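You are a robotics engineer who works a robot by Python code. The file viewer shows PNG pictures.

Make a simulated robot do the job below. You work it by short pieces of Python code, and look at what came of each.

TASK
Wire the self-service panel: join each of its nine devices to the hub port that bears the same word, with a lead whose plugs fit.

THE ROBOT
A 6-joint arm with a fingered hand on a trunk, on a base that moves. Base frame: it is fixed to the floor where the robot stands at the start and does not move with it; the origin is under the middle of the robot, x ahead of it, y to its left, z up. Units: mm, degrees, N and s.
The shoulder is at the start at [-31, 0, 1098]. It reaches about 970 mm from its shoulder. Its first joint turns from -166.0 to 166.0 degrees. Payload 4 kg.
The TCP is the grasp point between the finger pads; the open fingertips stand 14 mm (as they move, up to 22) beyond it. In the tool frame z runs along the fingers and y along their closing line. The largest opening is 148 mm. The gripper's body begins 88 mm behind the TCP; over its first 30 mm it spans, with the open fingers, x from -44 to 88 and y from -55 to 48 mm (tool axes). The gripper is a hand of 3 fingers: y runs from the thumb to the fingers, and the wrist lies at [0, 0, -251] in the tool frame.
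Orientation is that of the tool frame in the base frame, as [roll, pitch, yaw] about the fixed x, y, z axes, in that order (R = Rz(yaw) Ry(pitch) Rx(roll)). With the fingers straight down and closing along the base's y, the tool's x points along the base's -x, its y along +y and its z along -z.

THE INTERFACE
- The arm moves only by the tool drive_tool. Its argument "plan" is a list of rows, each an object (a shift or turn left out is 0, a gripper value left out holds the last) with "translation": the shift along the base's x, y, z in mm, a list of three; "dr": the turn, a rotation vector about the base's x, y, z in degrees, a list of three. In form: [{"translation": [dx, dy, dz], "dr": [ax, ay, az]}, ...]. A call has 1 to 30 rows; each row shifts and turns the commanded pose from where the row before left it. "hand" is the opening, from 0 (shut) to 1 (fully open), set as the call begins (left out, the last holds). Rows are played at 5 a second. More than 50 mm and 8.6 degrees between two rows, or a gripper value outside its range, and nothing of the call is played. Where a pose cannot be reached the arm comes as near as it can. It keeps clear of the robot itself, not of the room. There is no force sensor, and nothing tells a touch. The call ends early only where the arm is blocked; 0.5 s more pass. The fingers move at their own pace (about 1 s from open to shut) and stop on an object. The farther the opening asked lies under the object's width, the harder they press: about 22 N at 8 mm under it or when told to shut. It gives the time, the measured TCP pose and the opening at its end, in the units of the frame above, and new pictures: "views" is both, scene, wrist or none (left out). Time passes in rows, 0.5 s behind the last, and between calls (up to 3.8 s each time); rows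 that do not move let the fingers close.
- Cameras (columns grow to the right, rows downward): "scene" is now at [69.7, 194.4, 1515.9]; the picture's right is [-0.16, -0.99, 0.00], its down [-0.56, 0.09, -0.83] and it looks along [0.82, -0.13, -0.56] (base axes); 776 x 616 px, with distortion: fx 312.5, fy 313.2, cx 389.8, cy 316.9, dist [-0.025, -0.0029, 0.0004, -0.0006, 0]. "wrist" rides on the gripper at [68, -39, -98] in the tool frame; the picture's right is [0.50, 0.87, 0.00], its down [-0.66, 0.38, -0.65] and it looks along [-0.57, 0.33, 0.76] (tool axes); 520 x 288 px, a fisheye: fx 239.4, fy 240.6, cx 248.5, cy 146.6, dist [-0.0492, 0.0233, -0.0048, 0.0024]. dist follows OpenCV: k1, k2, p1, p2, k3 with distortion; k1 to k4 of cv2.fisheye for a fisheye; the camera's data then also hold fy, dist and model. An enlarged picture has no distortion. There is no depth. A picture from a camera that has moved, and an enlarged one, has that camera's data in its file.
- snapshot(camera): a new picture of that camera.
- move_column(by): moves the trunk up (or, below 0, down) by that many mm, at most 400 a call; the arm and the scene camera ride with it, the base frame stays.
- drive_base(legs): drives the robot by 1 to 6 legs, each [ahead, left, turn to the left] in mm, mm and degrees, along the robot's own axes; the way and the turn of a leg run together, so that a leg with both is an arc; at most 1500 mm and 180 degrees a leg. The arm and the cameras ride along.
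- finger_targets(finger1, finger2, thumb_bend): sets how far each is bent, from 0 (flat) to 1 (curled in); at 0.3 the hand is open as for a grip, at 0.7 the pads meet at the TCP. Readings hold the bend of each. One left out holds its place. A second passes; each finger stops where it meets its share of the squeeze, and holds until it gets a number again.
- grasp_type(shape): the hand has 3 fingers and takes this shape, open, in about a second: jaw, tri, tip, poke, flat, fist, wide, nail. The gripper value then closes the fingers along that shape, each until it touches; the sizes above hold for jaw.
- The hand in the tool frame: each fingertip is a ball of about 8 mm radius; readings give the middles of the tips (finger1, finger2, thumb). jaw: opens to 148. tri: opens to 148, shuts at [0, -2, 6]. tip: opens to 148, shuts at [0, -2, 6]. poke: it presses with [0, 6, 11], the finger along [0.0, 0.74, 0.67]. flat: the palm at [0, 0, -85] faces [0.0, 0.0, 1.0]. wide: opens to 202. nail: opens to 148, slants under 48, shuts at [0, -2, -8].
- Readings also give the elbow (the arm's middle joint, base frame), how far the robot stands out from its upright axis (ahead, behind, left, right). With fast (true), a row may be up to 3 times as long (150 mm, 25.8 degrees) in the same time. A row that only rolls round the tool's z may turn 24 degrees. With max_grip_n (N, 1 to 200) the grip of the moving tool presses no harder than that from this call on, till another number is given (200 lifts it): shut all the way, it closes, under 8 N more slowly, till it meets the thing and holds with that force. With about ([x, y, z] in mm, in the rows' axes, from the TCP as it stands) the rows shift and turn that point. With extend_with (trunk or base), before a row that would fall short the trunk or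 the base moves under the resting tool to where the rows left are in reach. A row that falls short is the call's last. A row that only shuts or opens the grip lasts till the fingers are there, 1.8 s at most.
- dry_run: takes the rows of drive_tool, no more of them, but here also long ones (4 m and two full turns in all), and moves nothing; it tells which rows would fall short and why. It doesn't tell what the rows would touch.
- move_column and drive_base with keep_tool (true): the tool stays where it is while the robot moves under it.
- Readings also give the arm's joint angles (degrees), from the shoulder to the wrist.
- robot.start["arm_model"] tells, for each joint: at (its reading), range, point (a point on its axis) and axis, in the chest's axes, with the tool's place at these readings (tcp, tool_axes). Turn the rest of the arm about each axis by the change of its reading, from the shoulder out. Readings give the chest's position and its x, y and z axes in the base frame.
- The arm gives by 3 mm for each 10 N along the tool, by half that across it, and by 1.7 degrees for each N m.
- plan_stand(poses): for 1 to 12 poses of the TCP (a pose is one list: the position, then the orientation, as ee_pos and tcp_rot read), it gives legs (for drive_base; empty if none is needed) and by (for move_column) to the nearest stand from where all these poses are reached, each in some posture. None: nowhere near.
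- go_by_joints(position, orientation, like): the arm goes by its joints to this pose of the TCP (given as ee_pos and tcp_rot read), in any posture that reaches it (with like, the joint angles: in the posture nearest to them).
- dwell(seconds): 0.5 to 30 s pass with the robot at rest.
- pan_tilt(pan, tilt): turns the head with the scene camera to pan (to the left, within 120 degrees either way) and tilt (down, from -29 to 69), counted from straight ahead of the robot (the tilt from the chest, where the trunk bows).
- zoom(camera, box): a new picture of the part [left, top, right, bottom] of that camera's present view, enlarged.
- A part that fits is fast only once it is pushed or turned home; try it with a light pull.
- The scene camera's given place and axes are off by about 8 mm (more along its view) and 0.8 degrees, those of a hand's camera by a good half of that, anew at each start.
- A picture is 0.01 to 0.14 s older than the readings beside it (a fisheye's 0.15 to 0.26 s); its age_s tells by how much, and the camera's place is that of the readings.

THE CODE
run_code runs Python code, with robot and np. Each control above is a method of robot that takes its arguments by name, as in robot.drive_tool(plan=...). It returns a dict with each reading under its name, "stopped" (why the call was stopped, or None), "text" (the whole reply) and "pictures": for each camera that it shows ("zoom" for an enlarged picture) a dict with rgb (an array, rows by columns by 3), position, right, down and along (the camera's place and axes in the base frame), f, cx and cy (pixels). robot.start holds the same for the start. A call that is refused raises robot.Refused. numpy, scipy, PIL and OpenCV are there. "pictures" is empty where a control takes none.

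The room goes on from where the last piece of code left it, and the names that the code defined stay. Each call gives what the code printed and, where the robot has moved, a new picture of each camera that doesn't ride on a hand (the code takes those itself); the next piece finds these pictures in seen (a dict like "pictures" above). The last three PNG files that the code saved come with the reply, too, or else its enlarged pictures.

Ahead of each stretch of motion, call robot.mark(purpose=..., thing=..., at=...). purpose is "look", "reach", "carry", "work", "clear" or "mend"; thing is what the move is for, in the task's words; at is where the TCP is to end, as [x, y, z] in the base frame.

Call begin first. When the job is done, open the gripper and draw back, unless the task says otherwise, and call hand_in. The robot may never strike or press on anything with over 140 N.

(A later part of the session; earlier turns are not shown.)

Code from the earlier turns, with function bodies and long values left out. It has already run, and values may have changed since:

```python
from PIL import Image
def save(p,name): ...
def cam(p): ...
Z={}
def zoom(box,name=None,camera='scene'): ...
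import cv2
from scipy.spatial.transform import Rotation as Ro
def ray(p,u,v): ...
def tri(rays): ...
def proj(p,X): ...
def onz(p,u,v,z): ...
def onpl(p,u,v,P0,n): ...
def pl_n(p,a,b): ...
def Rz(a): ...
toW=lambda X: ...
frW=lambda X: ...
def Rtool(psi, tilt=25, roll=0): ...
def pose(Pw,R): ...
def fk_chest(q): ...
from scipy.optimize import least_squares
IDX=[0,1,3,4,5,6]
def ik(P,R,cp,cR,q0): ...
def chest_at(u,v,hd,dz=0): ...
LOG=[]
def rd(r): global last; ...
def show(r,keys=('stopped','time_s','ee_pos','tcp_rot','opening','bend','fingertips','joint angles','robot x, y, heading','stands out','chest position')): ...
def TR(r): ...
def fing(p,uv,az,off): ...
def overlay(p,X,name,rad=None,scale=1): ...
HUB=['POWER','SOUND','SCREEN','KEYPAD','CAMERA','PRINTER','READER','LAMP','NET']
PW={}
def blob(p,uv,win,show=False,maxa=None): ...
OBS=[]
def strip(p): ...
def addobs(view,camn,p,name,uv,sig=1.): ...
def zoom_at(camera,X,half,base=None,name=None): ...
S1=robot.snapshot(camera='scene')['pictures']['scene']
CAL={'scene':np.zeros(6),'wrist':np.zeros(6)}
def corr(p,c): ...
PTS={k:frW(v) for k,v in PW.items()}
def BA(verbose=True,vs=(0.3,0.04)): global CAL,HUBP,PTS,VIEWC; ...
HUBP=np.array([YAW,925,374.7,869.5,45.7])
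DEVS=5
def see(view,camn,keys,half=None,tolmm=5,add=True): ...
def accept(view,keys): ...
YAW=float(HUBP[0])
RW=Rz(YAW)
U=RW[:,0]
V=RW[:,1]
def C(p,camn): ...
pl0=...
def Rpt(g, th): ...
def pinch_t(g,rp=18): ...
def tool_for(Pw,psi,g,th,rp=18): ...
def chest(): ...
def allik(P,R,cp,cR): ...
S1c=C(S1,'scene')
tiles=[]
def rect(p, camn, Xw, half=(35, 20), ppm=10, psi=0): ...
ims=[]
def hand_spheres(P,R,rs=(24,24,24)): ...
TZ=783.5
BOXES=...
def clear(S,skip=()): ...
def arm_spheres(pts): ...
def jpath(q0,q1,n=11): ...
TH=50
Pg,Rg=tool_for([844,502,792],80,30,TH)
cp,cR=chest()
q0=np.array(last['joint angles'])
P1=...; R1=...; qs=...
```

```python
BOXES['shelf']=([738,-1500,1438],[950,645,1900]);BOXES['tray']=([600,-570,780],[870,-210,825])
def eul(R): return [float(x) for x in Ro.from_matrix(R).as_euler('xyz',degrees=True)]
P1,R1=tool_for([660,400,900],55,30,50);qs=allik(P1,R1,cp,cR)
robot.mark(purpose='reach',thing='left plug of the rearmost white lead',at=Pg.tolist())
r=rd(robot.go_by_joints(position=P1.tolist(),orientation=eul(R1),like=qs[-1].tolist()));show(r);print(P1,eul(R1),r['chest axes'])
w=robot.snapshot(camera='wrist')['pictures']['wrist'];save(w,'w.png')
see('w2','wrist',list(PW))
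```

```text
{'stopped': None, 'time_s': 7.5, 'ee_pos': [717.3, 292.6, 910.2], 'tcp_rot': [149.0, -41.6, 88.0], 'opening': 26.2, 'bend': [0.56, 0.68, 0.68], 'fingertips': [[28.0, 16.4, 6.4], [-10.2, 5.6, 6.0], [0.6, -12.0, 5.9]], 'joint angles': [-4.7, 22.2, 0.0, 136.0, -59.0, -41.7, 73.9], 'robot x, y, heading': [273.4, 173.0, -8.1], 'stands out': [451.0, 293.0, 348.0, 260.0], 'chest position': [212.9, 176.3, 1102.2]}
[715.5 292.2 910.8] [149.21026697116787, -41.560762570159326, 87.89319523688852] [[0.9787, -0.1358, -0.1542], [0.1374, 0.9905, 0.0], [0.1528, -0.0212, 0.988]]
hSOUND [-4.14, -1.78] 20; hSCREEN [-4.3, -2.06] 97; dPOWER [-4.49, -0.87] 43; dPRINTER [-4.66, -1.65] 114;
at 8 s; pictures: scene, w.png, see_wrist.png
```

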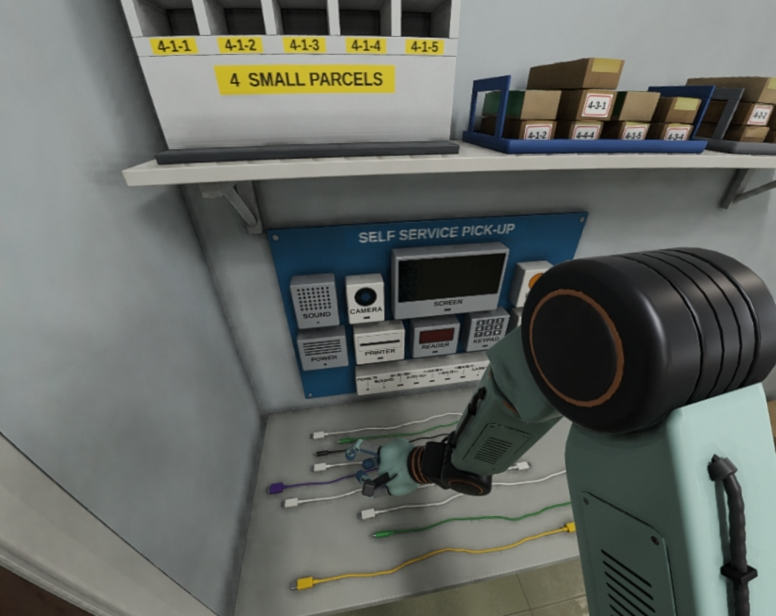

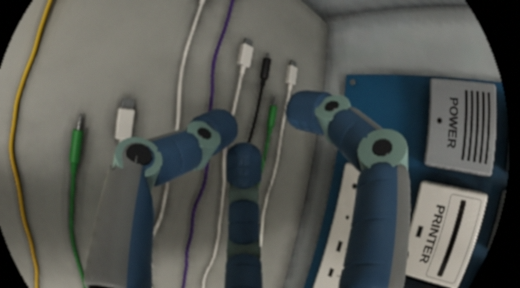

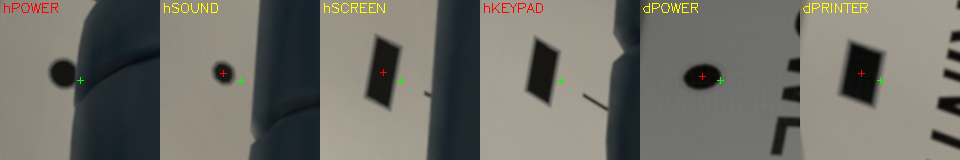

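```python
see('w2','wrist',['hSOUND','hSCREEN','hKEYPAD','dPOWER','dPRINTER'],tolmm=7);accept('w2',['hSOUND','hSCREEN','hKEYPAD','dPOWER','dPRINTER'])
# plug models: body (L,w,t,rho) ; tip (Lt,wt,tt,rho)
DIM={'usb':dict(round=False,L=27.6,w=15.6,t=8.6,rho=1.8,Lt=9.5,wt=12,tt=4.6,rt=.5),
     'hdmi':dict(round=False,L=28,w=20.5,t=11,rho=1.8,Lt=9,wt=14,tt=4.6,rt=.5),
     'net':dict(round=False,L=28,w=16,t=14,rho=1.8,Lt=13,wt=13,tt=9,rt=.5),
     'dc':dict(round=True,L=28,w=11,t=11,rho=.5,Lt=9.5,wt=5.5,tt=5.5,rt=.5),
     'jack':dict(round=True,L=28,w=10,t=10,rho=.5,Lt=14,wt=3.5,tt=3.5,rt=.8)}
_s=np.array([[np.cos(a)*np.cos(b),np.cos(a)*np.sin(b),np.sin(a)] for a in np.radians([0,22.5,45,67.5,90]) for b in np.radians([0,22.5,45,67.5,90])])
_sg=np.array([[a,b,c] for a in(-1,1) for b in(-1,1) for c in(-1,1)])
def part(rnd,x0,x1,w,t,rho):
    if rnd:
        an=np.radians(np.arange(0,360,7.5));out=[]
        for sg,x in((-1,x0),(1,x1)):
            for a in np.radians([0,45,90]):
                rr=w/2-rho+rho*np.cos(a);out.append(np.c_[np.full(len(an),x-sg*rho+sg*rho*np.sin(a)),rr*np.cos(an),rr*np.sin(an)])
        return np.vstack(out)
    h=np.array([(x1-x0)/2,w/2,t/2])-rho
    return (_sg[:,None]*(h+rho*_s)[None]).reshape(-1,3)+[(x0+x1)/2,0,0]
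def parts(D): return [part(D['round'],-D['L']/2,D['L']/2,D['w'],D['t'],D['rho']),part(D['round'],D['L']/2-1,D['L']/2+D['Lt'],D['wt'],D['tt'],D['rt']),part(True,-D['L']/2-10,-D['L']/2+1,7,7,.3)]
def contour(pc,D,c,R,step):
    PP=parts(D);uvs=[proj(pc,p@R.T+c) for p in PP];hulls=[cv2.convexHull(u.astype(np.float32),returnPoints=False)[:,0] for u in uvs];out=[]
    camx=(R.T@(pc['position']-c))[0]
    for k in (0,1):
        h=hulls[k];u=uvs[k][h];ce=u.mean(0);seg=np.roll(u,-1,0)-u;ln=np.linalg.norm(seg,axis=1);cum=np.r_[0,np.cumsum(ln)]
        for s in np.arange(0,cum[-1],step):
            i=np.searchsorted(cum,s,'right')-1;f=(s-cum[i])/ln[i];n=np.array([seg[i,1],-seg[i,0]])/ln[i];q=u[i]+f*seg[i]
            if n@(q-ce)<0:n=-n
            hid=False
            for j in range(3):
                if j==k or (k==0 and j==1 and camx<D['L']/2): continue
                if cv2.pointPolygonTest(uvs[j][hulls[j]].astype(np.float32),(float(q[0]),float(q[1])),True)>-step*.7: hid=True
            if not hid: out.append((k,h[i],h[(i+1)%len(h)],f,n[0],n[1],q[0],q[1]))
    return np.array(out)
def finger_caps(r):
    P,R=TR(r);S=[]
    for az,tp in zip((30,150,-90),r['fingertips']):
        e=np.array([np.cos(np.radians(az)),np.sin(np.radians(az)),0]);z=np.array([0,0,1.]);rr=np.array(tp)@e;t=(rr-12)/22
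        tip=e*rr+6*z;dj=e*(28+16*t)+(-19+4*t)*z;mj=e*(46+7*t)-46*z;bj=e*36-90*z
        for a,b,ra,rb in [(tip,dj,9.5,12),(dj,mj,12,13),(mj,bj,13,13)]:
            for s in np.linspace(0,1,7): S.append([*(R@(a+(b-a)*s)+P),ra+(rb-ra)*s])
    return np.array(S)
def occluded(o,X,S):
    d=X-o;L=np.linalg.norm(d,axis=1);d=d/L[:,None];v=S[:,:3]-o;t=d@v.T;dist2=(v**2).sum(1)[None]-t**2
    return ((dist2<S[:,3]**2)&(t<L[:,None]+2)).any(1)
def fitplug(views,D,c,R,free=(),prior=(5,5,5,10,10,10),search=(2.5,1.5,.8,.5,.4),name='fit',c0=None,R0=None,tipw=.7,verbose=True):
    # views: list of (corrected picture, finger spheres or None); prior is in the plug's axes
    D=dict(D);c=np.array(c,float);c0=c.copy() if c0 is None else c0;R0=R.copy() if R0 is None else R0;D0=dict(D)
    ims=[cv2.GaussianBlur(v[0]['rgb'].astype(np.float32),(0,0),1.0) for v in views]
    for sr in search:
        data=[]
        for (pc,S),im in zip(views,ims):
            s=pc['f']/np.dot(c-pc['position'],pc['along']);K=contour(pc,D,c,R,max(2,s*.7));PP=parts(D)
            X=np.array([PP[int(k[0])][int(k[1])]*(1-k[3])+PP[int(k[0])][int(k[2])]*k[3] for k in K])@R.T+c
            ok=(K[:,6]>3)&(K[:,7]>3)&(K[:,6]<im.shape[1]-3)&(K[:,7]<im.shape[0]-3)
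            if S is not None: ok&=~occluded(pc['position'],X,S)
            K=K[ok]
            if len(K)==0: data.append((pc,K,np.zeros((0,2)),np.zeros(0),s));continue
            w=max(2.5,sr*s);ts=np.arange(-w-1,w+1.01,.25);pr=0
            for o in(-1.5,0,1.5):
                mx=(K[:,6:7]+K[:,4:5]*ts-K[:,5:6]*o).astype(np.float32);my=(K[:,7:8]+K[:,5:6]*ts+K[:,4:5]*o).astype(np.float32)
                pr=pr+cv2.remap(im,mx,my,cv2.INTER_LINEAR,borderMode=cv2.BORDER_REPLICATE)/3
            g=np.linalg.norm(pr[:,8:]-pr[:,:-8],axis=2)/2;t2=ts[4:-4];j=(g*np.exp(-.5*(t2/w)**2)).argmax(1);gm=g[np.arange(len(K)),j]
            ok=(j>0)&(j<len(t2)-1)&(gm>2.0)
            data.append((pc,K[ok],(K[:,6:8]+K[:,4:6]*t2[j][:,None])[ok],(np.minimum(gm/8,1)*np.where(K[:,0]==1,tipw,1))[ok],s))
        def res(x):
            D2=dict(D);D2.update({k:x[6+i] for i,k in enumerate(free)})
            PP=parts(D2);c2=c+x[:3];R2=Ro.from_rotvec(np.radians(x[3:6])).as_matrix()@R;out=[]
            for pc,K,E,wt,s in data:
                if len(K)==0: continue
                off=np.where(K[:,0]==1,len(PP[0]),0);A=np.vstack(PP[:2]);X=A[K[:,1].astype(int)+off]*(1-K[:,3:4])+A[K[:,2].astype(int)+off]*K[:,3:4]
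                e=((proj(pc,X@R2.T+c2)-E)*K[:,4:6]).sum(1)/max(1.,.12*s);cc=max(1,sr*1.5)
                out.append(wt*np.sign(e)*cc*np.sqrt(np.log1p((e/cc)**2))*.6)
            pe=np.r_[R0.T@(c2-c0),np.degrees(Ro.from_matrix(R0.T@R2).as_rotvec())]/prior
            return np.r_[np.concatenate(out),pe,[(x[6+i]-D0[k])/2 for i,k in enumerate(free)]]
        so=least_squares(res,np.r_[np.zeros(6),[D[k] for k in free]],method='lm');x=so.x
        c=c+x[:3];R=Ro.from_rotvec(np.radians(x[3:6])).as_matrix()@R;D.update({k:float(x[6+i]) for i,k in enumerate(free)})
    tiles=[]
    for (pc,K,E,wt,s) in data:
        sc=min(9,max(6,s))/s;uv=proj(pc,c+R@[4,0,0])[0];M=np.array([[sc,0,240-uv[0]*sc],[0,sc,240-uv[1]*sc]]);t=cv2.warpAffine(pc['rgb'],M,(480,480),flags=cv2.INTER_CUBIC)
        for k in contour(pc,D,c,R,max(2,s*.7)):
            q=M@np.r_[k[6:8],1];cv2.circle(t,(int(q[0]*16),int(q[1]*16)),14,(255,0,0),-1,cv2.LINE_AA,4)
        for e in E:
            q=M@np.r_[e,1];cv2.circle(t,(int(q[0]*16),int(q[1]*16)),10,(0,255,255),-1,cv2.LINE_AA,4)
        tiles.append(t)
    if name: Image.fromarray(np.hstack(tiles)).save(name+'.png')
    cov=np.linalg.inv(so.jac.T@so.jac)
    if verbose: print('fit c',np.round(toW(c),2).tolist(),'rpy',np.round(Ro.from_matrix(RW.T@R).as_euler('xyz',degrees=True),1).tolist(),{k:round(D[k],2) for k in free},'n',[len(d[1]) for d in data],'sd',np.round(np.sqrt(np.diag(cov))[:6],2).tolist())
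    return c,R,D
WB=C(robot.snapshot(camera='wrist')['pictures']['wrist'],'wrist')
zoom([215,35,325,145],'w2a','wrist');zoom([50,80,160,190],'w2b','wrist')
BA()
```

```text
hSOUND [-4.14, -1.78] 20; hSCREEN [-4.3, -2.06] 97; hKEYPAD [-4.47, -2.29] 84; dPOWER [-4.49, -0.87] 44; dPRINTER [-4.66, -1.65] 114; 
scene [4.9, -4.17, -1.1, -0.38, 0.87, 0.92] [1.95, 2.26, 4.3, 0.1, 0.1, 0.1]
wrist [4.13, -3.29, -1.75, 0.05, 0.01, 0.13] [1.09, 1.13, 4.41, 0.07, 0.11, 0.1]
hub [-8.92, 886.85, 366.93, 891.19, 44.05] [0.14, 2.29, 2.46, 3.87, 0.06] cost 38.2 204
at 8 s; pictures: see_wrist.png, w2a.png, w2b.png
```

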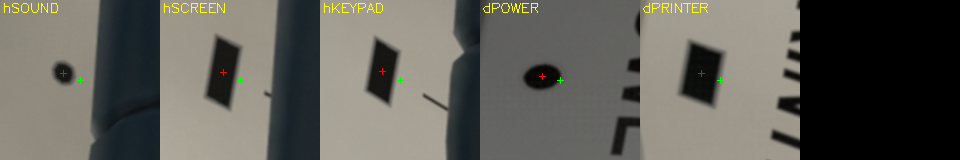

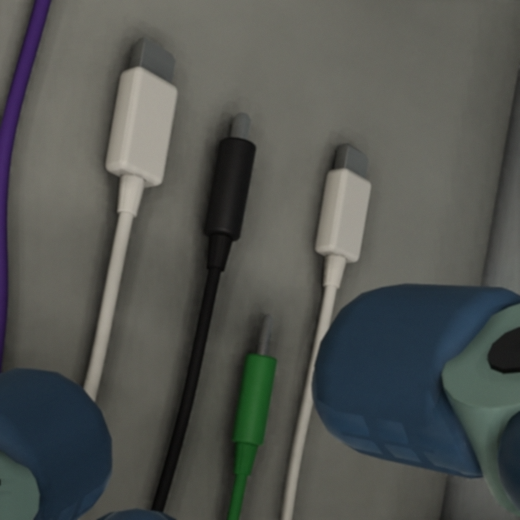

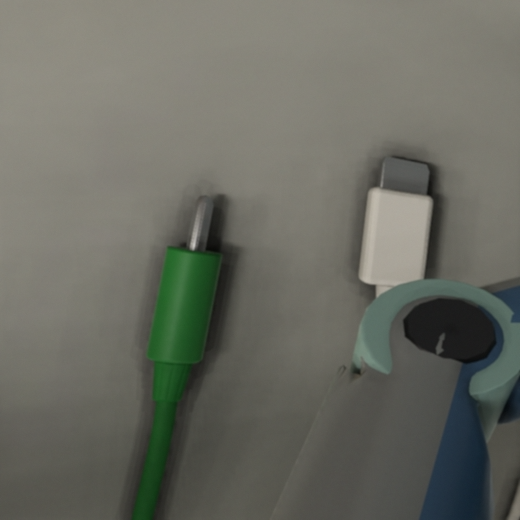

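```python
S2=C(robot.snapshot(camera='scene')['pictures']['scene'],'scene')
zoom([335,428,425,499],'hand6');zoom([110,80,260,230],'w2c','wrist');zoom([270,60,420,210],'w2d','wrist')
```

```text
at 8 s; pictures: hand6.png, w2c.png, w2d.png
```

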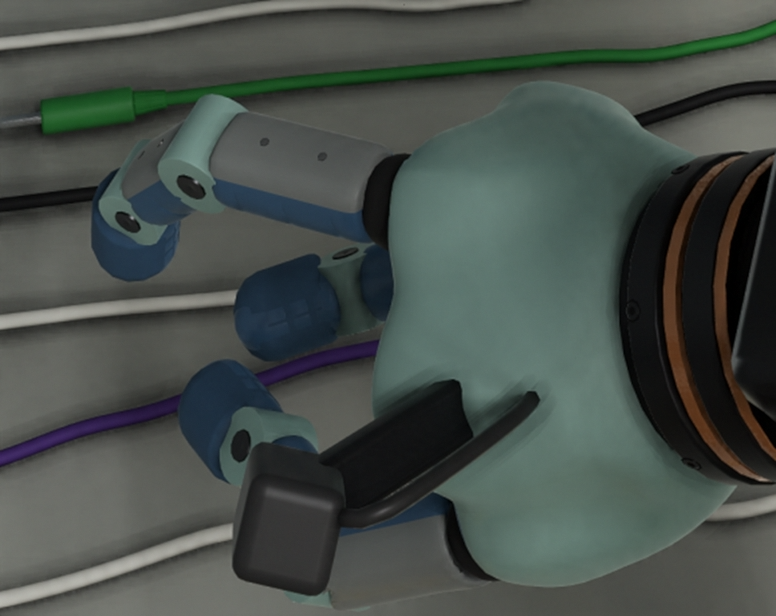

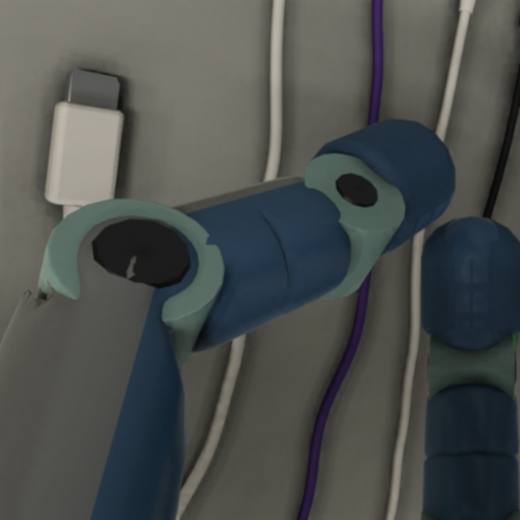

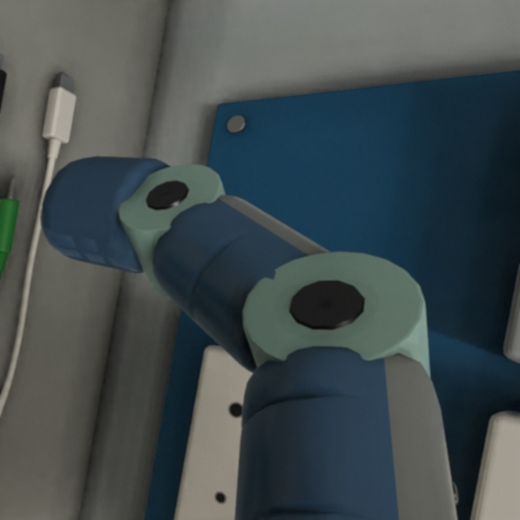

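```python
r_s1=LOG[1];r_s2=LOG[2]
HO=[]
def addhand(view,camn,p,r,az,grp,joint,uv,sig): 
    P,R=TR(r);n=np.array([-np.sin(np.radians(az)),np.cos(np.radians(az)),0]);sgn=np.sign((R.T@(np.array(p['position'])-P))@n)
    HO.append((view,camn,strip(p),P,R,az,grp,joint,sgn,uv,sig))
addhand('s1','scene',Z['hand4'],r_s1,150,0,0,(181,231),1.2);addhand('s1','scene',Z['hand5'],r_s1,150,0,1,(142,79),2);addhand('s1','scene',Z['hand4'],r_s1,-90,0,0,(455,277),2)
addhand('s1','scene',Z['hand5'],r_s1,30,1,0,(472,213),2);addhand('s1','scene',Z['hand5'],r_s1,30,1,1,(371,362),2)
for az,grp,j,uv in [(30,1,0,(190,186)),(30,1,1,(127,221)),(-90,0,1,(241,444)),(150,0,1,(345,253))]: addhand('s2','scene',Z['hand6'],r_s2,az,grp,j,uv,1.2)
addhand('w2','wrist',Z['w2c'],r_s2,-90,0,0,(141,252),3);addhand('w2','wrist',Z['w2c'],r_s2,-90,0,1,(357,189),2);addhand('w2','wrist',Z['w2d'],r_s2,30,1,0,(327,304),3);addhand('w2','wrist',Z['w2d'],r_s2,30,1,1,(167,195),2)
for k,(n,u,v) in {'w1L':('w2a',343.5,215.5),'w2L':('w2a',142,127),'bL':('w2a',230,187),'g1L':('w2a',255,400),'g2L':('w2b',185,305),'w4L':('w2b',396,236.5)}.items(): addobs('w2','wrist',Z[n],'p0_'+k,(u,v),1.2)
addobs('s2','scene',Z['hand6'],'p0_g1L',(88,110),1.2)
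see('s2','scene',['hPOWER','hSCREEN','hCAMERA','hREADER','dSOUND','dCAMERA','dSCREEN','dPOWER','dPRINTER','dREADER']);accept('s2',['hPOWER','hSCREEN','hCAMERA','hREADER','dSOUND','dCAMERA','dSCREEN','dPOWER','dPRINTER','dREADER'])
HP=np.array([46,-46,28,-19,53,-46,44,-14,10,9.])
from scipy.sparse import lil_matrix
def BA(verbose=True,vs=(0.3,0.05)):
    global PTS,CAL,VIEWC,HUBP,HP,YAW,RW,U,V
    names=sorted({o[3] for o in OBS});views=sorted({o[0] for o in OBS}|{o[0] for o in HO});ni={n:i for i,n in enumerate(names)};vi={n:i for i,n in enumerate(views)}
    for n in names:
        if n not in PTS: PTS[n]=tri([ray(corr(o[2],CAL[o[1]]),o[4],o[5]) for o in OBS if o[3]==n])[0]
    A=OBS+[(h[0],h[1],h[2],None,*h[9],h[10]) for h in HO]
    pos=np.array([o[2]['position'] for o in A]);Rc=np.array([np.c_[o[2]['right'],o[2]['down'],o[2]['along']] for o in A])
    f=np.array([o[2]['f'] for o in A]);c0=np.array([[o[2]['cx'],o[2]['cy']] for o in A]);uv=np.array([o[4:6] for o in A]);sg=np.array([o[6] for o in A])
    ci=np.array([o[1]=='wrist' for o in A]).astype(int);pi=np.array([ni[o[3]] for o in OBS]);wi=np.array([vi[o[0]] for o in A])
    vm=np.array([1.]*len(OBS)+[float(h[1]=='scene') for h in HO])[:,None]
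    hub=[ni['h'+k] for k in HUB];dev=[ni['d'+k] for k in HUB];N=len(names);NV=len(views)
    hP=np.array([h[3] for h in HO]);hR=np.array([h[4] for h in HO]);az=np.radians([h[5] for h in HO]);hi=np.array([4*h[6]+2*h[7] for h in HO]);hj=np.array([8+h[7] for h in HO]);hs=np.array([h[8] for h in HO])
    def res(x,raw=False):
        C=x[:12].reshape(2,6);h=x[12:17];hp=x[17:27];X=x[27:27+3*N].reshape(-1,3);Wv=x[27+3*N:].reshape(-1,6)
        c=C[ci]+Wv[wi]*vm;a=hp[hj]*hs
        Ht=np.c_[hp[hi]*np.cos(az)-a*np.sin(az),hp[hi]*np.sin(az)+a*np.cos(az),hp[hi+1]]
        XX=np.r_[X[pi],np.einsum('nij,nj->ni',hR,Ht)+hP]
        l=np.einsum('nij,ni->nj',Rc,XX-pos)-c[:,:3];l=Ro.from_rotvec(-np.radians(c[:,3:])).apply(l)
        e=(f[:,None]*l[:,:2]/l[:,2:]+c0-uv)
        if raw: return e
        Xw=X@Rz(h[0]);hh=Xw[hub]-np.c_[np.full(9,h[1]),h[2]-h[4]*np.arange(9),np.full(9,h[3])]
        e=e/sg[:,None];e=np.sign(e)*np.sqrt(2*4*(np.sqrt(1+e**2/4)-1))
        return np.r_[e.ravel(),(C[0]/[6,6,10,.7,.7,.7]),(C[1]/[3.5,3.5,6,.45,.45,.45]),(Wv/([vs[0]]*3+[vs[1]]*3)).ravel(),hh.ravel()/.05,(Xw[dev,0]-h[1])/DEVS]
    x0=np.r_[CAL['scene'],CAL['wrist'],HUBP,HP,np.array([PTS[n] for n in names]).ravel(),np.array([VIEWC.get(v,np.zeros(6)) for v in views]).ravel()]
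    s=least_squares(res,x0,method='lm',xtol=1e-6,ftol=1e-6);x=s.x
    CAL={'scene':x[:6],'wrist':x[6:12]};HUBP=x[12:17];HP=x[17:27];YAW=float(HUBP[0]);RW=Rz(YAW);U=RW[:,0];V=RW[:,1]
    for n in names: PTS[n]=x[27+3*ni[n]:30+3*ni[n]]
    VIEWC={v:x[27+3*N+6*vi[v]:33+3*N+6*vi[v]] for v in views}
    sd=np.sqrt(np.diag(np.linalg.inv(s.jac.T@s.jac)));e=res(x,True)
    if verbose:
        print('scene',np.round(x[:6],2).tolist(),np.round(sd[:6],2).tolist());print('wrist',np.round(x[6:12],2).tolist(),np.round(sd[6:12],2).tolist());print('hub',np.round(HUBP,2).tolist(),np.round(sd[12:17],2).tolist(),'cost',round(2*s.cost,1),len(e)*2)
        for o,ee in zip(A,e):
            if np.hypot(*ee)>3*o[6]: print(' out',o[0],o[3],ee)
DEVS=.1
BA();print(HP)
for k in pl0:
    if 'p0_'+k in PTS: print(k,toW(PTS['p0_'+k]),end=' ')
```

```text
hPOWER [-0.29, 0.27] 26; hSCREEN [-0.24, 0.29] 65; hCAMERA [-0.12, 0.27] 55; hREADER [-0.09, 0.16] 54; dSOUND [-0.27, 0.19] 13; dCAMERA [-0.25, 0.14] 66; dSCREEN [-0.2, 0.15] 67; dPOWER [-0.28, 0.26] 25; dPRINTER [-0.21, 0.22] 62; dREADER [-0.1, 0.29] 54; 
scene [2.02, -3.66, 2.01, -0.44, 0.99, 0.99] [0.93, 0.83, 0.45, 0.06, 0.07, 0.07]
wrist [3.83, -4.69, 2.08, -0.01, 0.04, 0.18] [0.49, 0.64, 0.95, 0.06, 0.06, 0.07]
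hub [-9.03, 887.95, 369.72, 888.23, 44.05] [0.1, 0.66, 1.65, 1.1, 0.05] cost 159.9 264
 out s1 None [40.9 -5.1]
[ 45.3 -38.7  24.4 -12.2  57.5 -42.3  48.4  -9.5   9.5   8.7]
w1L [844.  511.5 783.1] g1L [814.4 442.7 784.6] bL [787.1 501.6 785.8] w2L [750.8 506.3 785.1] pL [715.1 605.7 785. ] w3L [676.9 568.6 784. ] w4L [626.6 402.5 783.5] g2L [583.  377.5 783.8] yL [523.1 531.4 785.9] w1R [844.5 -41.2 784.3] g1R [ 815.4 -110.   785.2] bR [778.5 -51.2 785.8] w2R [746.2 -46.1 783.7] pR [719.2  53.6 785.9] w3R [670.8  15.7 783.4] w4R [ 641.2 -150.   784.9] yR [522.5 -19.9 788.2]
at 8 s; pictures: see_scene.png
```

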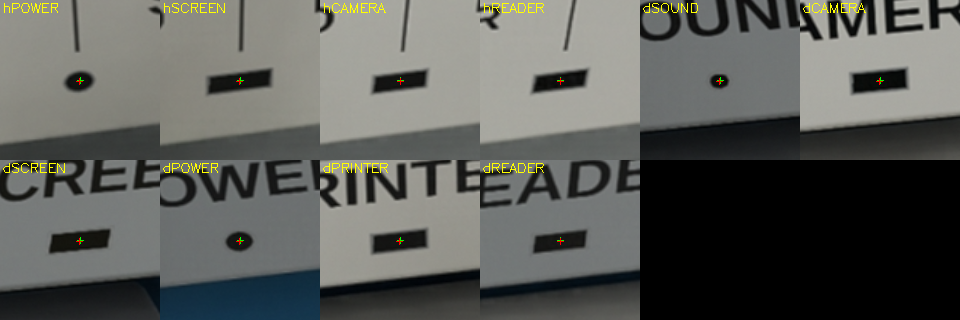

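```python
for i,h in enumerate(HO):
    n=np.array([-np.sin(np.radians(h[5])),np.cos(np.radians(h[5])),0]);e=np.array([n[1],-n[0],0]);j=4*h[6]+2*h[7]
    X=h[4]@(e*HP[j]+[0,0,HP[j+1]]+n*h[8]*HP[8+h[7]])+h[3]
    err=proj(corr(corr(h[2],CAL[h[1]]),VIEWC[h[0]]*(h[1]=='scene')),X)[0]-h[9];print(i,h[0],h[5:9],err)
    if np.hypot(*err)>20: bad=i
HO.pop(bad);BA();print(HP)
def CV(p,camn,view): return corr(p,CAL[camn]+VIEWC[view])
FS=finger_caps(last)
def Rw(psi,pitch=0,roll=0): return RW@Ro.from_euler('xyz',[roll,pitch,psi],degrees=True).as_matrix()
c,R_,D=fitplug([(CV(Z['t_w4L'],'scene','s1'),None),(CV(Z['w2b'],'wrist','w2'),FS),(CV(Z['l0'],'scene','s0'),None)],DIM['usb'],PTS['p0_w4L'],Rw(90),free=('L','w','t','rho','Lt'),prior=(5,5,5,1,1,5),name='fit1')
c,R_,D=fitplug([(CV(Z['t_w1L'],'scene','s1'),None),(CV(Z['w2a'],'wrist','w2'),FS),(CV(Z['l0'],'scene','s0'),None)],DIM['usb'],PTS['p0_w1L'],Rw(90),free=('L','w','t','rho','Lt'),prior=(5,5,5,1,1,5),name='fit2')
c,R_,D=fitplug([(CV(Z['t_g2L'],'scene','s1'),None),(CV(Z['w2b'],'wrist','w2'),FS),(CV(Z['l0'],'scene','s0'),None)],DIM['jack'],PTS['p0_g2L'],Rw(90),free=('L','w','Lt','wt'),prior=(5,5,5,1,3,5),name='fit3')
```

```text
0 s1 (150, 0, 0, np.float64(-1.0)) [-2.2 -0.3]
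1 s1 (150, 0, 1, np.float64(-1.0)) [40.9 -5.1]
2 s1 (-90, 0, 0, np.float64(1.0)) [1.3 1.6]
3 s1 (30, 1, 0, np.float64(1.0)) [-1.4  1.8]
4 s1 (30, 1, 1, np.float64(1.0)) [-2.  -0.2]
5 s2 (30, 1, 0, np.float64(-1.0)) [ 1.7 -0.4]
6 s2 (30, 1, 1, np.float64(-1.0)) [ 0.9 -0.5]
7 s2 (-90, 0, 1, np.float64(1.0)) [-2.  1.]
8 s2 (150, 0, 1, np.float64(-1.0)) [-0.9  0.9]
9 w2 (-90, 0, 0, np.float64(1.0)) [3.1 3.2]
10 w2 (-90, 0, 1, np.float64(1.0)) [-1.1 -2.4]
11 w2 (30, 1, 0, np.float64(-1.0)) [0.6 0.7]
12 w2 (30, 1, 1, np.float64(-1.0)) [ 0.4 -1. ]
scene [2.85, -3.16, 2.79, -0.44, 0.93, 0.95] [0.96, 0.83, 0.47, 0.06, 0.07, 0.07]
wrist [3.34, -4.44, 2.93, 0.02, 0.06, 0.14] [0.52, 0.64, 0.96, 0.06, 0.06, 0.07]
hub [-8.97, 888.51, 368.72, 887.46, 44.04] [0.1, 0.67, 1.65, 1.12, 0.05] cost 69.4 262
[ 45.3 -38.4  24.4 -13.1  56.8 -41.7  47.7  -8.8   9.2   8.4]
fit c [627.65, 401.33, 782.07] rpy [0.0, -0.0, 91.6] {'L': 27.47, 'w': 15.97, 't': 8.22, 'rho': 1.79, 'Lt': 9.41} n [155, 158, 102] sd [0.09, 0.07, 0.23, 0.77, 0.97, 0.34]
fit c [844.47, 510.41, 782.39] rpy [0.0, -0.1, 90.6] {'L': 27.56, 'w': 15.9, 't': 8.42, 'rho': 1.96, 'Lt': 9.08} n [138, 148, 82] sd [0.24, 0.09, 0.24, 0.72, 0.92, 0.76]
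fit c [583.72, 376.76, 782.4] rpy [-0.0, -1.2, 87.7] {'L': 27.85, 'w': 10.43, 'Lt': 14.07, 'wt': 2.83} n [135, 140, 96] sd [0.04, 0.11, 0.15, 0.78, 0.99, 0.19]
at 8 s; pictures: fit1.png, fit2.png, fit3.png
```

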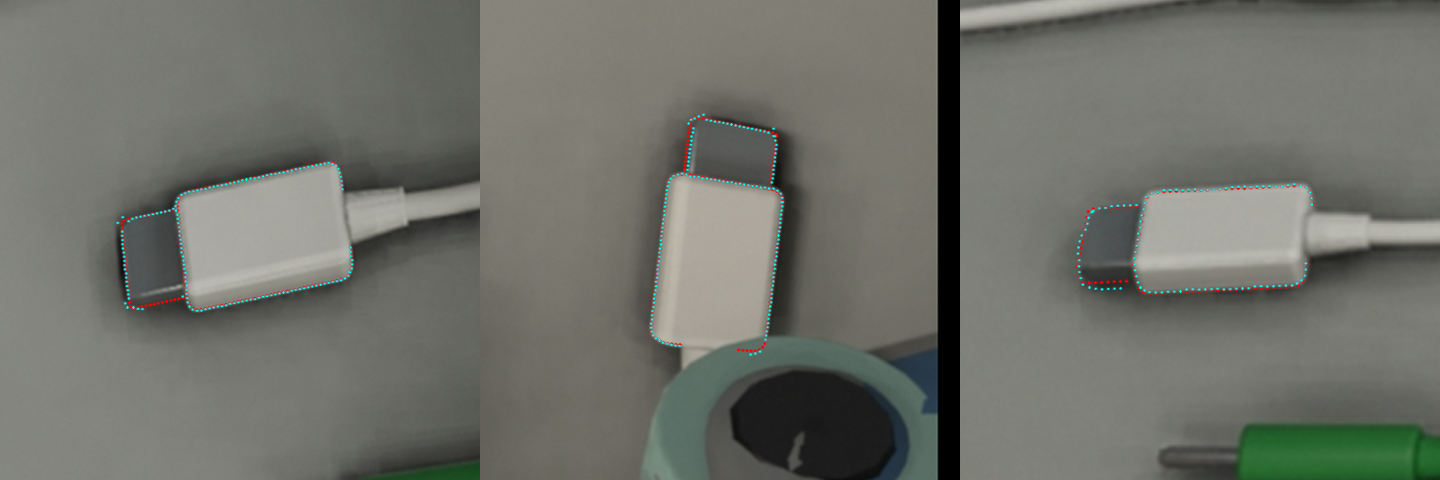

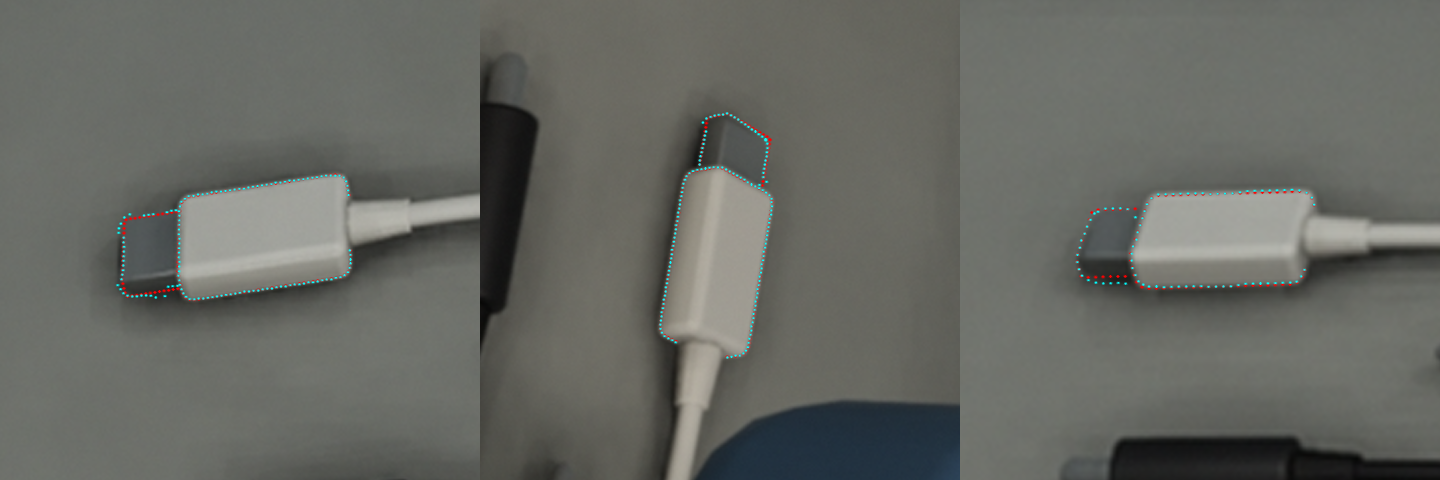

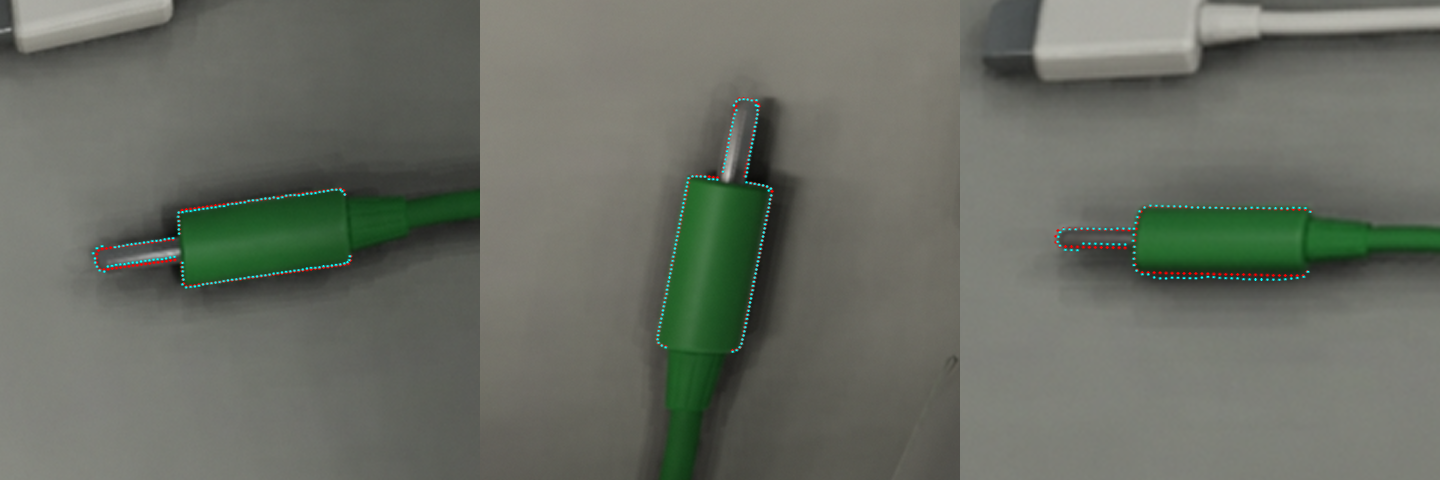

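```python
TZ=778.2;BOXES['table']=([478,-700,740],[950,660,TZ]);BOXES['hub']=([888.5,-12,864],[940,396,944]);BOXES['low']=([888.5,-140,974],[940,523,1071]);BOXES['up']=([888.5,-85,1096],[940,518,1256])
DIM['usb'].update(L=27.6,w=15.95,t=8.2,rho=1.8,Lt=9.3)
P,R=TR(last)
def tips_clean(r):
    out=[]
    for az,tp in zip((30,150,-90),r['fingertips']):
        e=np.array([np.cos(np.radians(az)),np.sin(np.radians(az)),0]);out.append(e*(np.array(tp)@e)+[0,0,tp[2]])
    return np.array(out)
ft=tips_clean(last)@R.T+P
p=zoom([195,80,335,220],'w8','wrist');overlay(C(p,'wrist'),ft,'o1',8,1.7)
overlay(CV(Z['hand6'],'scene','s2'),ft,'o2',8)
P,R=TR(r_s1);overlay(CV(Z['hand5'],'scene','s1'),tips_clean(r_s1)@R.T+P,'o3',8)
```

```text
at 8 s; pictures: o1.png, o2.png, o3.png
```

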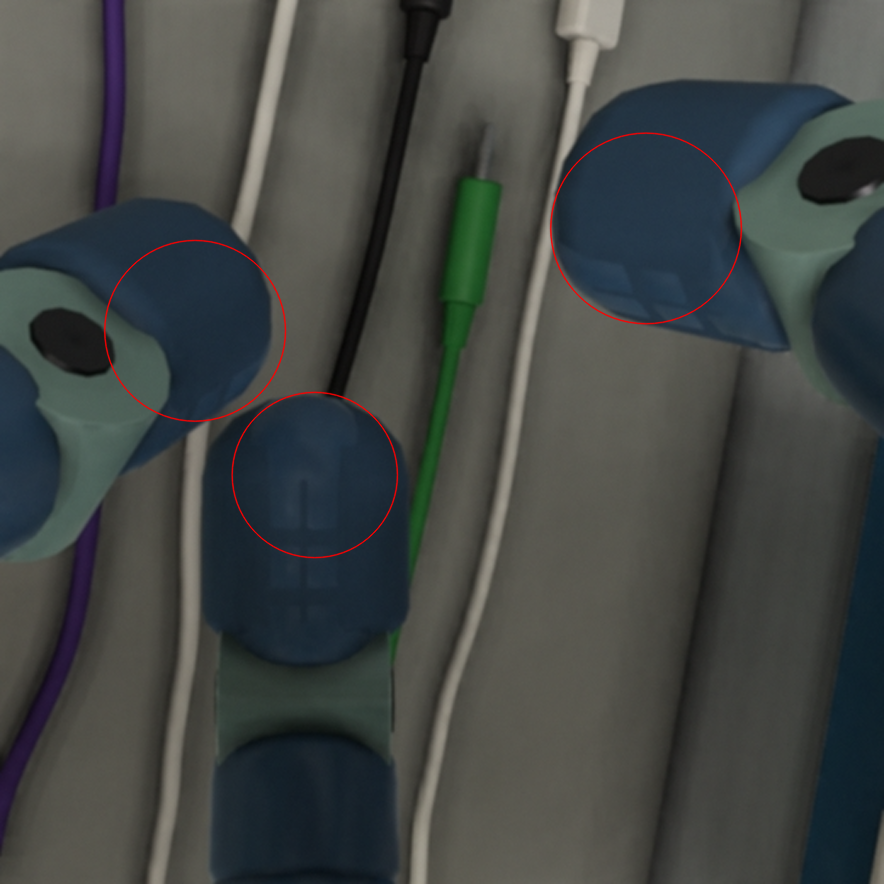

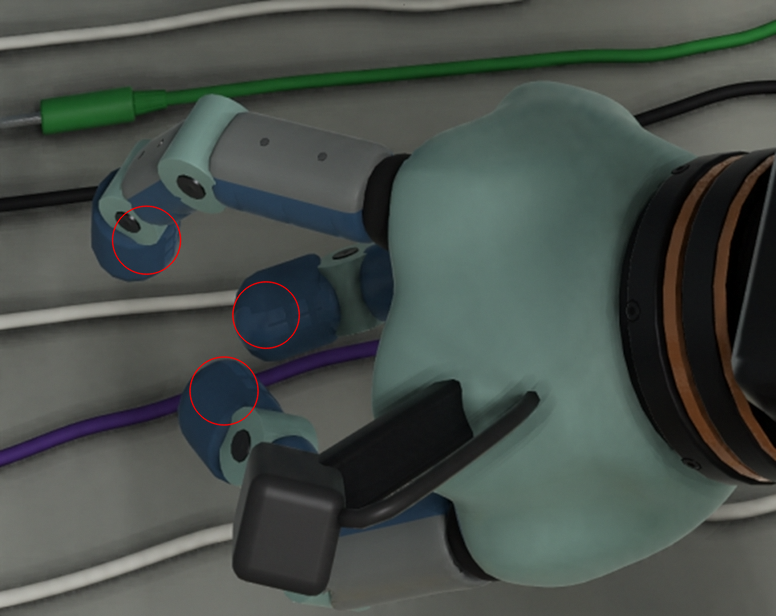

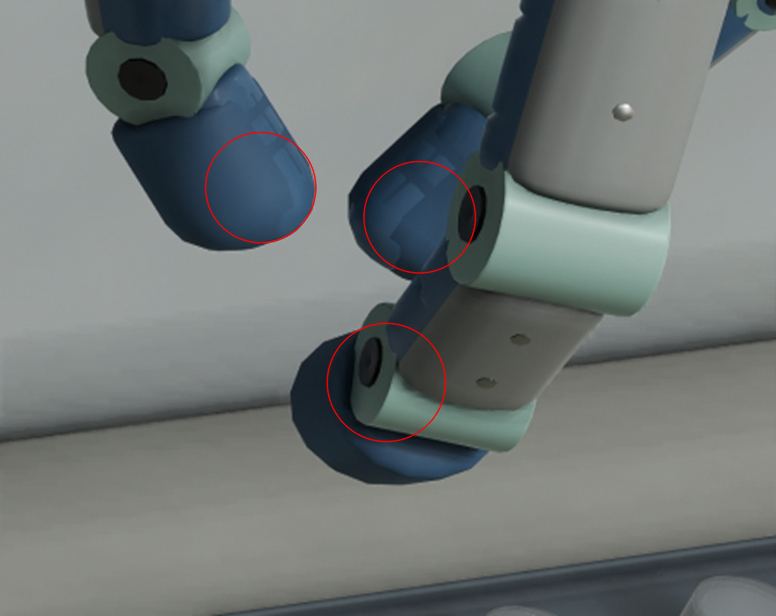

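```python
r=rd(robot.finger_targets(finger1=0.82,finger2=0.625,thumb_bend=0.625));show(r)
w=robot.snapshot(camera='wrist')['pictures']['wrist'];zoom([335,428,425,499],'hand7');zoom([150,40,370,260],'w','wrist')
```

```text
{'stopped': None, 'time_s': 8.8, 'ee_pos': [717.5, 292.2, 910.1], 'tcp_rot': [148.9, -41.4, 88.1], 'opening': 10.4, 'bend': [0.79, 0.62, 0.62], 'fingertips': [[-4.7, -2.6, -8.8], [-19.4, 11.5, 6.3], [0.8, -22.9, 6.0]], 'joint angles': [-4.7, 22.2, 0.0, 135.9, -59.1, -41.7, 73.8], 'robot x, y, heading': [273.4, 173.0, -8.1], 'stands out': [453.0, 293.0, 348.0, 260.0], 'chest position': [212.9, 176.3, 1102.2]}
at 9 s; pictures: scene, hand7.png, w.png
```

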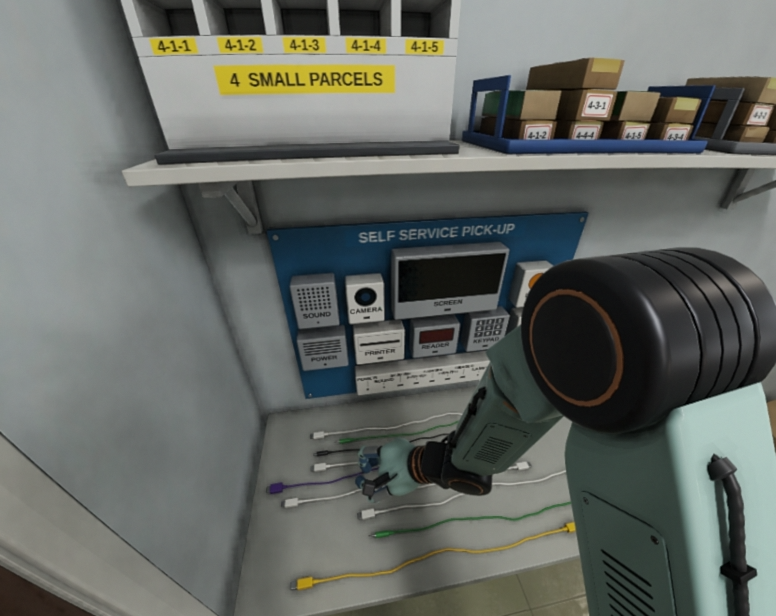

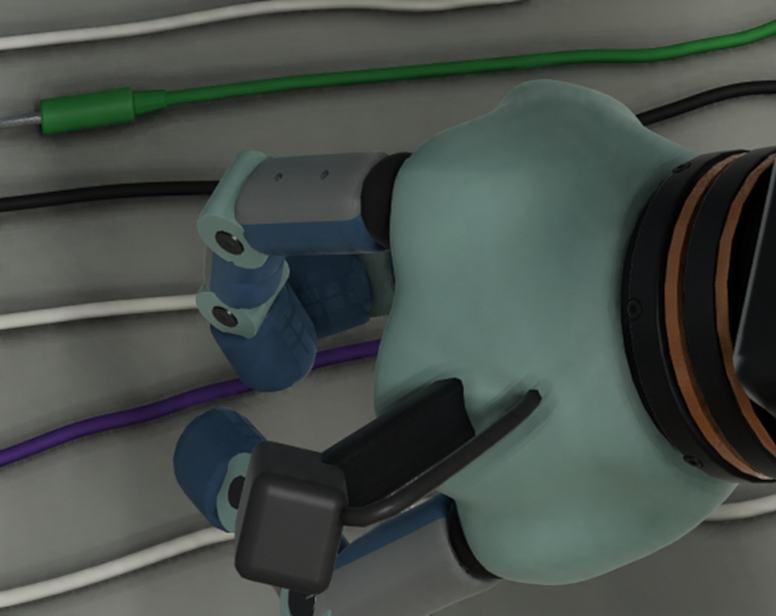

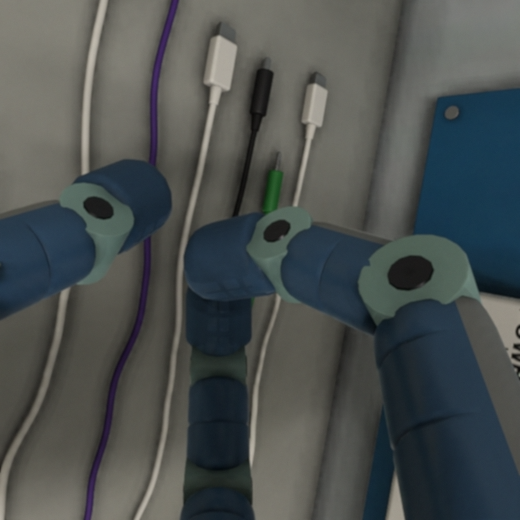

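```python
from scipy.spatial.transform import Slerp
from scipy.interpolate import PchipInterpolator
def path_rows(P0,R0,wps,step=45,dang=8,ease=True):
    Ps=np.array([P0]+[w[0] for w in wps]);Rs=Ro.from_matrix(np.array([R0]+[w[1] for w in wps]))
    d=np.maximum(np.linalg.norm(np.diff(Ps,axis=0),axis=1)/step,np.degrees((Rs[1:]*Rs[:-1].inv()).magnitude())/dang);d=np.maximum(d,1e-3);t=np.r_[0,np.cumsum(d)]
    fp=PchipInterpolator(t,Ps) if len(wps)>1 else (lambda s:Ps[0]+np.outer(s/t[-1],Ps[1]-Ps[0]));fr=Slerp(t,Rs)
    n=max(1,int(np.ceil(t[-1])))
    while True:
        if ease and n>=2:
            w=np.ones(n+1);w[0]=.5;w[-1]=.5
        else: w=np.ones(n)
        s=np.clip(np.r_[0,np.cumsum(w)]/w.sum()*t[-1],0,t[-1]);PP=fp(s);RR=fr(s)
        dp=np.diff(PP,axis=0);dr=np.degrees((RR[1:]*RR[:-1].inv()).as_rotvec())
        if np.linalg.norm(dp,axis=1).max()<49.5 and np.linalg.norm(dr,axis=1).max()<8.5: break
        n+=1
    return [{'translation':a.tolist(),'dr':b.tolist()} for a,b in zip(dp,dr)],PP,RR.as_matrix()
def check(wps,step=45,verbose=True):
    P0,R0=TR(last);rows,PP,RR=path_rows(P0,R0,wps,step);cp,cR=chest();q=np.array(last['joint angles']);mn={};Q=[];em=0
    for P,R in zip(PP,RR):
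        q,e,pts=ik(P,R,cp,cR,q);Q.append(q[IDX]);em=max(em,e)
        for k,v in clear(np.r_[hand_spheres(P,R,(5,21,21)),arm_spheres(pts)]).items(): mn[k]=min(mn.get(k,1e9),v)
    Q=np.array(Q)
    if verbose: print('rows',len(rows),'ikerr',round(em,1),'clear',{k:v for k,v in mn.items() if v<40},'qend',np.round(Q[-1]),'max dq',np.round(np.abs(np.diff(Q,axis=0)).max(0)),'min|q5|',round(np.abs(Q[:,4]).min()))
    return em,mn,Q
def move(wps,step=45,dang=8,ease=True,quiet=False,**kw):
    P0,R0=TR(last);rows,_,_=path_rows(P0,R0,wps,step,dang,ease)
    for i in range(0,len(rows),30):
        r=rd(robot.drive_tool(plan=rows[i:i+30],**kw))
        if r['stopped']: print('STOPPED',r['stopped']);break
    P,R=TR(r)
    if not quiet: print('t',r['time_s'],'at',toW(P),'err',toW(P-wps[-1][0]),np.round(np.degrees(toW(Ro.from_matrix(R@wps[-1][1].T).as_rotvec())),2).tolist(),'q',np.round(np.array(r['joint angles'])[IDX]),'bend',r['bend'])
    return r
def grasp_pose(c,psi,g=30,th=50,back=4,h=11.3,rp=18.4,skew=0):
    cw=toW(c);d=Rz(psi)[:,0];Pw=np.r_[(cw-d*back)[:2],TZ+h]
    return tool_for(Pw,psi+skew,g,th,rp)
PL=dict(c=frW([844.47,510.41,782.3]),R=Rw(90.6),D=DIM['usb'])
Pg,Rg=grasp_pose(PL['c'],90.6,skew=-6)
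wps=[(frW(toW(Pg)+[-45,-25,75]),tool_for([0,0,0],75,30,50)[1]),(Pg+[0,0,22],Rg)]
check(wps+[(Pg,Rg)]);
move(wps);
```

```text
rows 7 ikerr 0.0 clear {'hub': 12.4, 'low': 10.0, 'table': 1.3} qend [  -9.   61.   68. -112.  -51.  115.] max dq [ 1.  9. 14. 11.  5.  9.] min|q5| 39
t 10.9 at [843.  508.  823.8] err [-1.6  0.3  1.4] [-0.19, 0.32, 0.06] q [  -9.   58.   70. -113.  -52.  117.] bend [0.82, 0.62, 0.62]
at 11 s; pictures: scene
```

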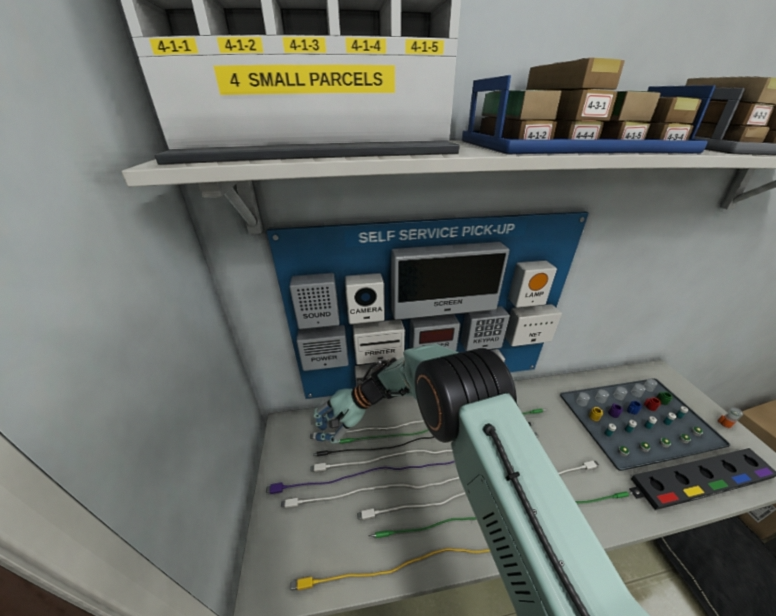

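```python
def wview(X,half=42,name=None):
    wb=C(robot.snapshot(camera='wrist')['pictures']['wrist'],'wrist');return C(zoom_at('wrist',X,half,wb,name),'wrist')
def sview(X,half=55,name=None):
    sb=C(robot.snapshot(camera='scene')['pictures']['scene'],'scene');return C(zoom_at('scene',X,half,sb,name),'scene')
wv=wview(PL['c'],50,'w');FS=finger_caps(last)
c,R_,D=fitplug([(wv,FS)],DIM['usb'],PL['c'],PL['R'],prior=(5,5,5,1,1,5),name='fit1')
c,R_,D=fitplug([(wv,FS),(CV(Z['t_w1L'],'scene','s1'),None),(CV(Z['w2a'],'wrist','w2'),None)],DIM['usb'],PL['c'],PL['R'],prior=(5,5,5,1,1,5),name=None)
zoom([295,335,445,454],'s');
```

```text
fit c [844.16, 511.42, 783.45] rpy [-0.0, -0.0, 90.3] {} n [45] sd [0.48, 0.15, 0.7, 0.94, 0.99, 0.65]
fit c [844.88, 510.54, 781.99] rpy [-0.2, -0.1, 90.3] {} n [29, 138, 150] sd [0.2, 0.08, 0.21, 0.64, 0.67, 0.57]
at 11 s; pictures: w.png, fit1.png, s.png
```

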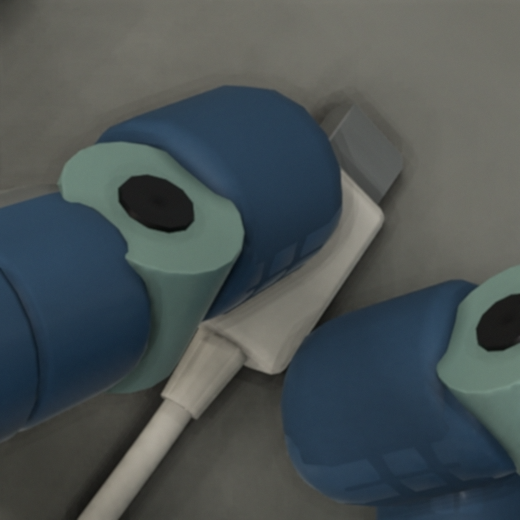

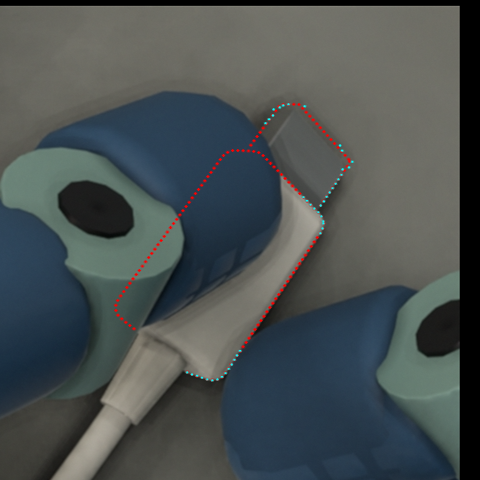

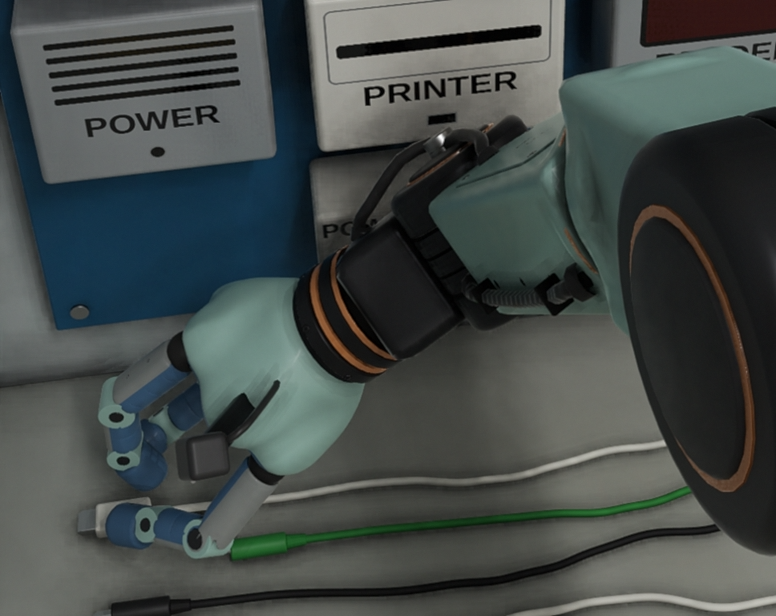

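```python
Pg,Rg=grasp_pose(frW([844.7,510.8,782.3]),90.4,skew=-6,h=11.0)
r=move([(Pg,Rg)],step=12);print(r['fingertips'])
P,R=TR(r);print(toW(tips_clean(r)@R.T+P)-[0,0,TZ])
wv=wview(PL['c'],50,'w');sv=sview(PL['c'],40,'s')
```

```text
t 11.9 at [843.8 507.9 800.7] err [-1.  -0.3  0.6] [0.29, 0.02, -0.0] q [  -9.   61.   68. -112.  -52.  115.] bend [0.82, 0.62, 0.62]
[[-9.0, -5.8, -12.1], [-19.2, 10.9, 6.1], [-0.3, -21.4, 4.6]]
[[842.3 491.8  22. ]
 [862.6 503.6  10.1]
 [825.1 506.4  11.3]]
at 12 s; pictures: scene, w.png, s.png
```

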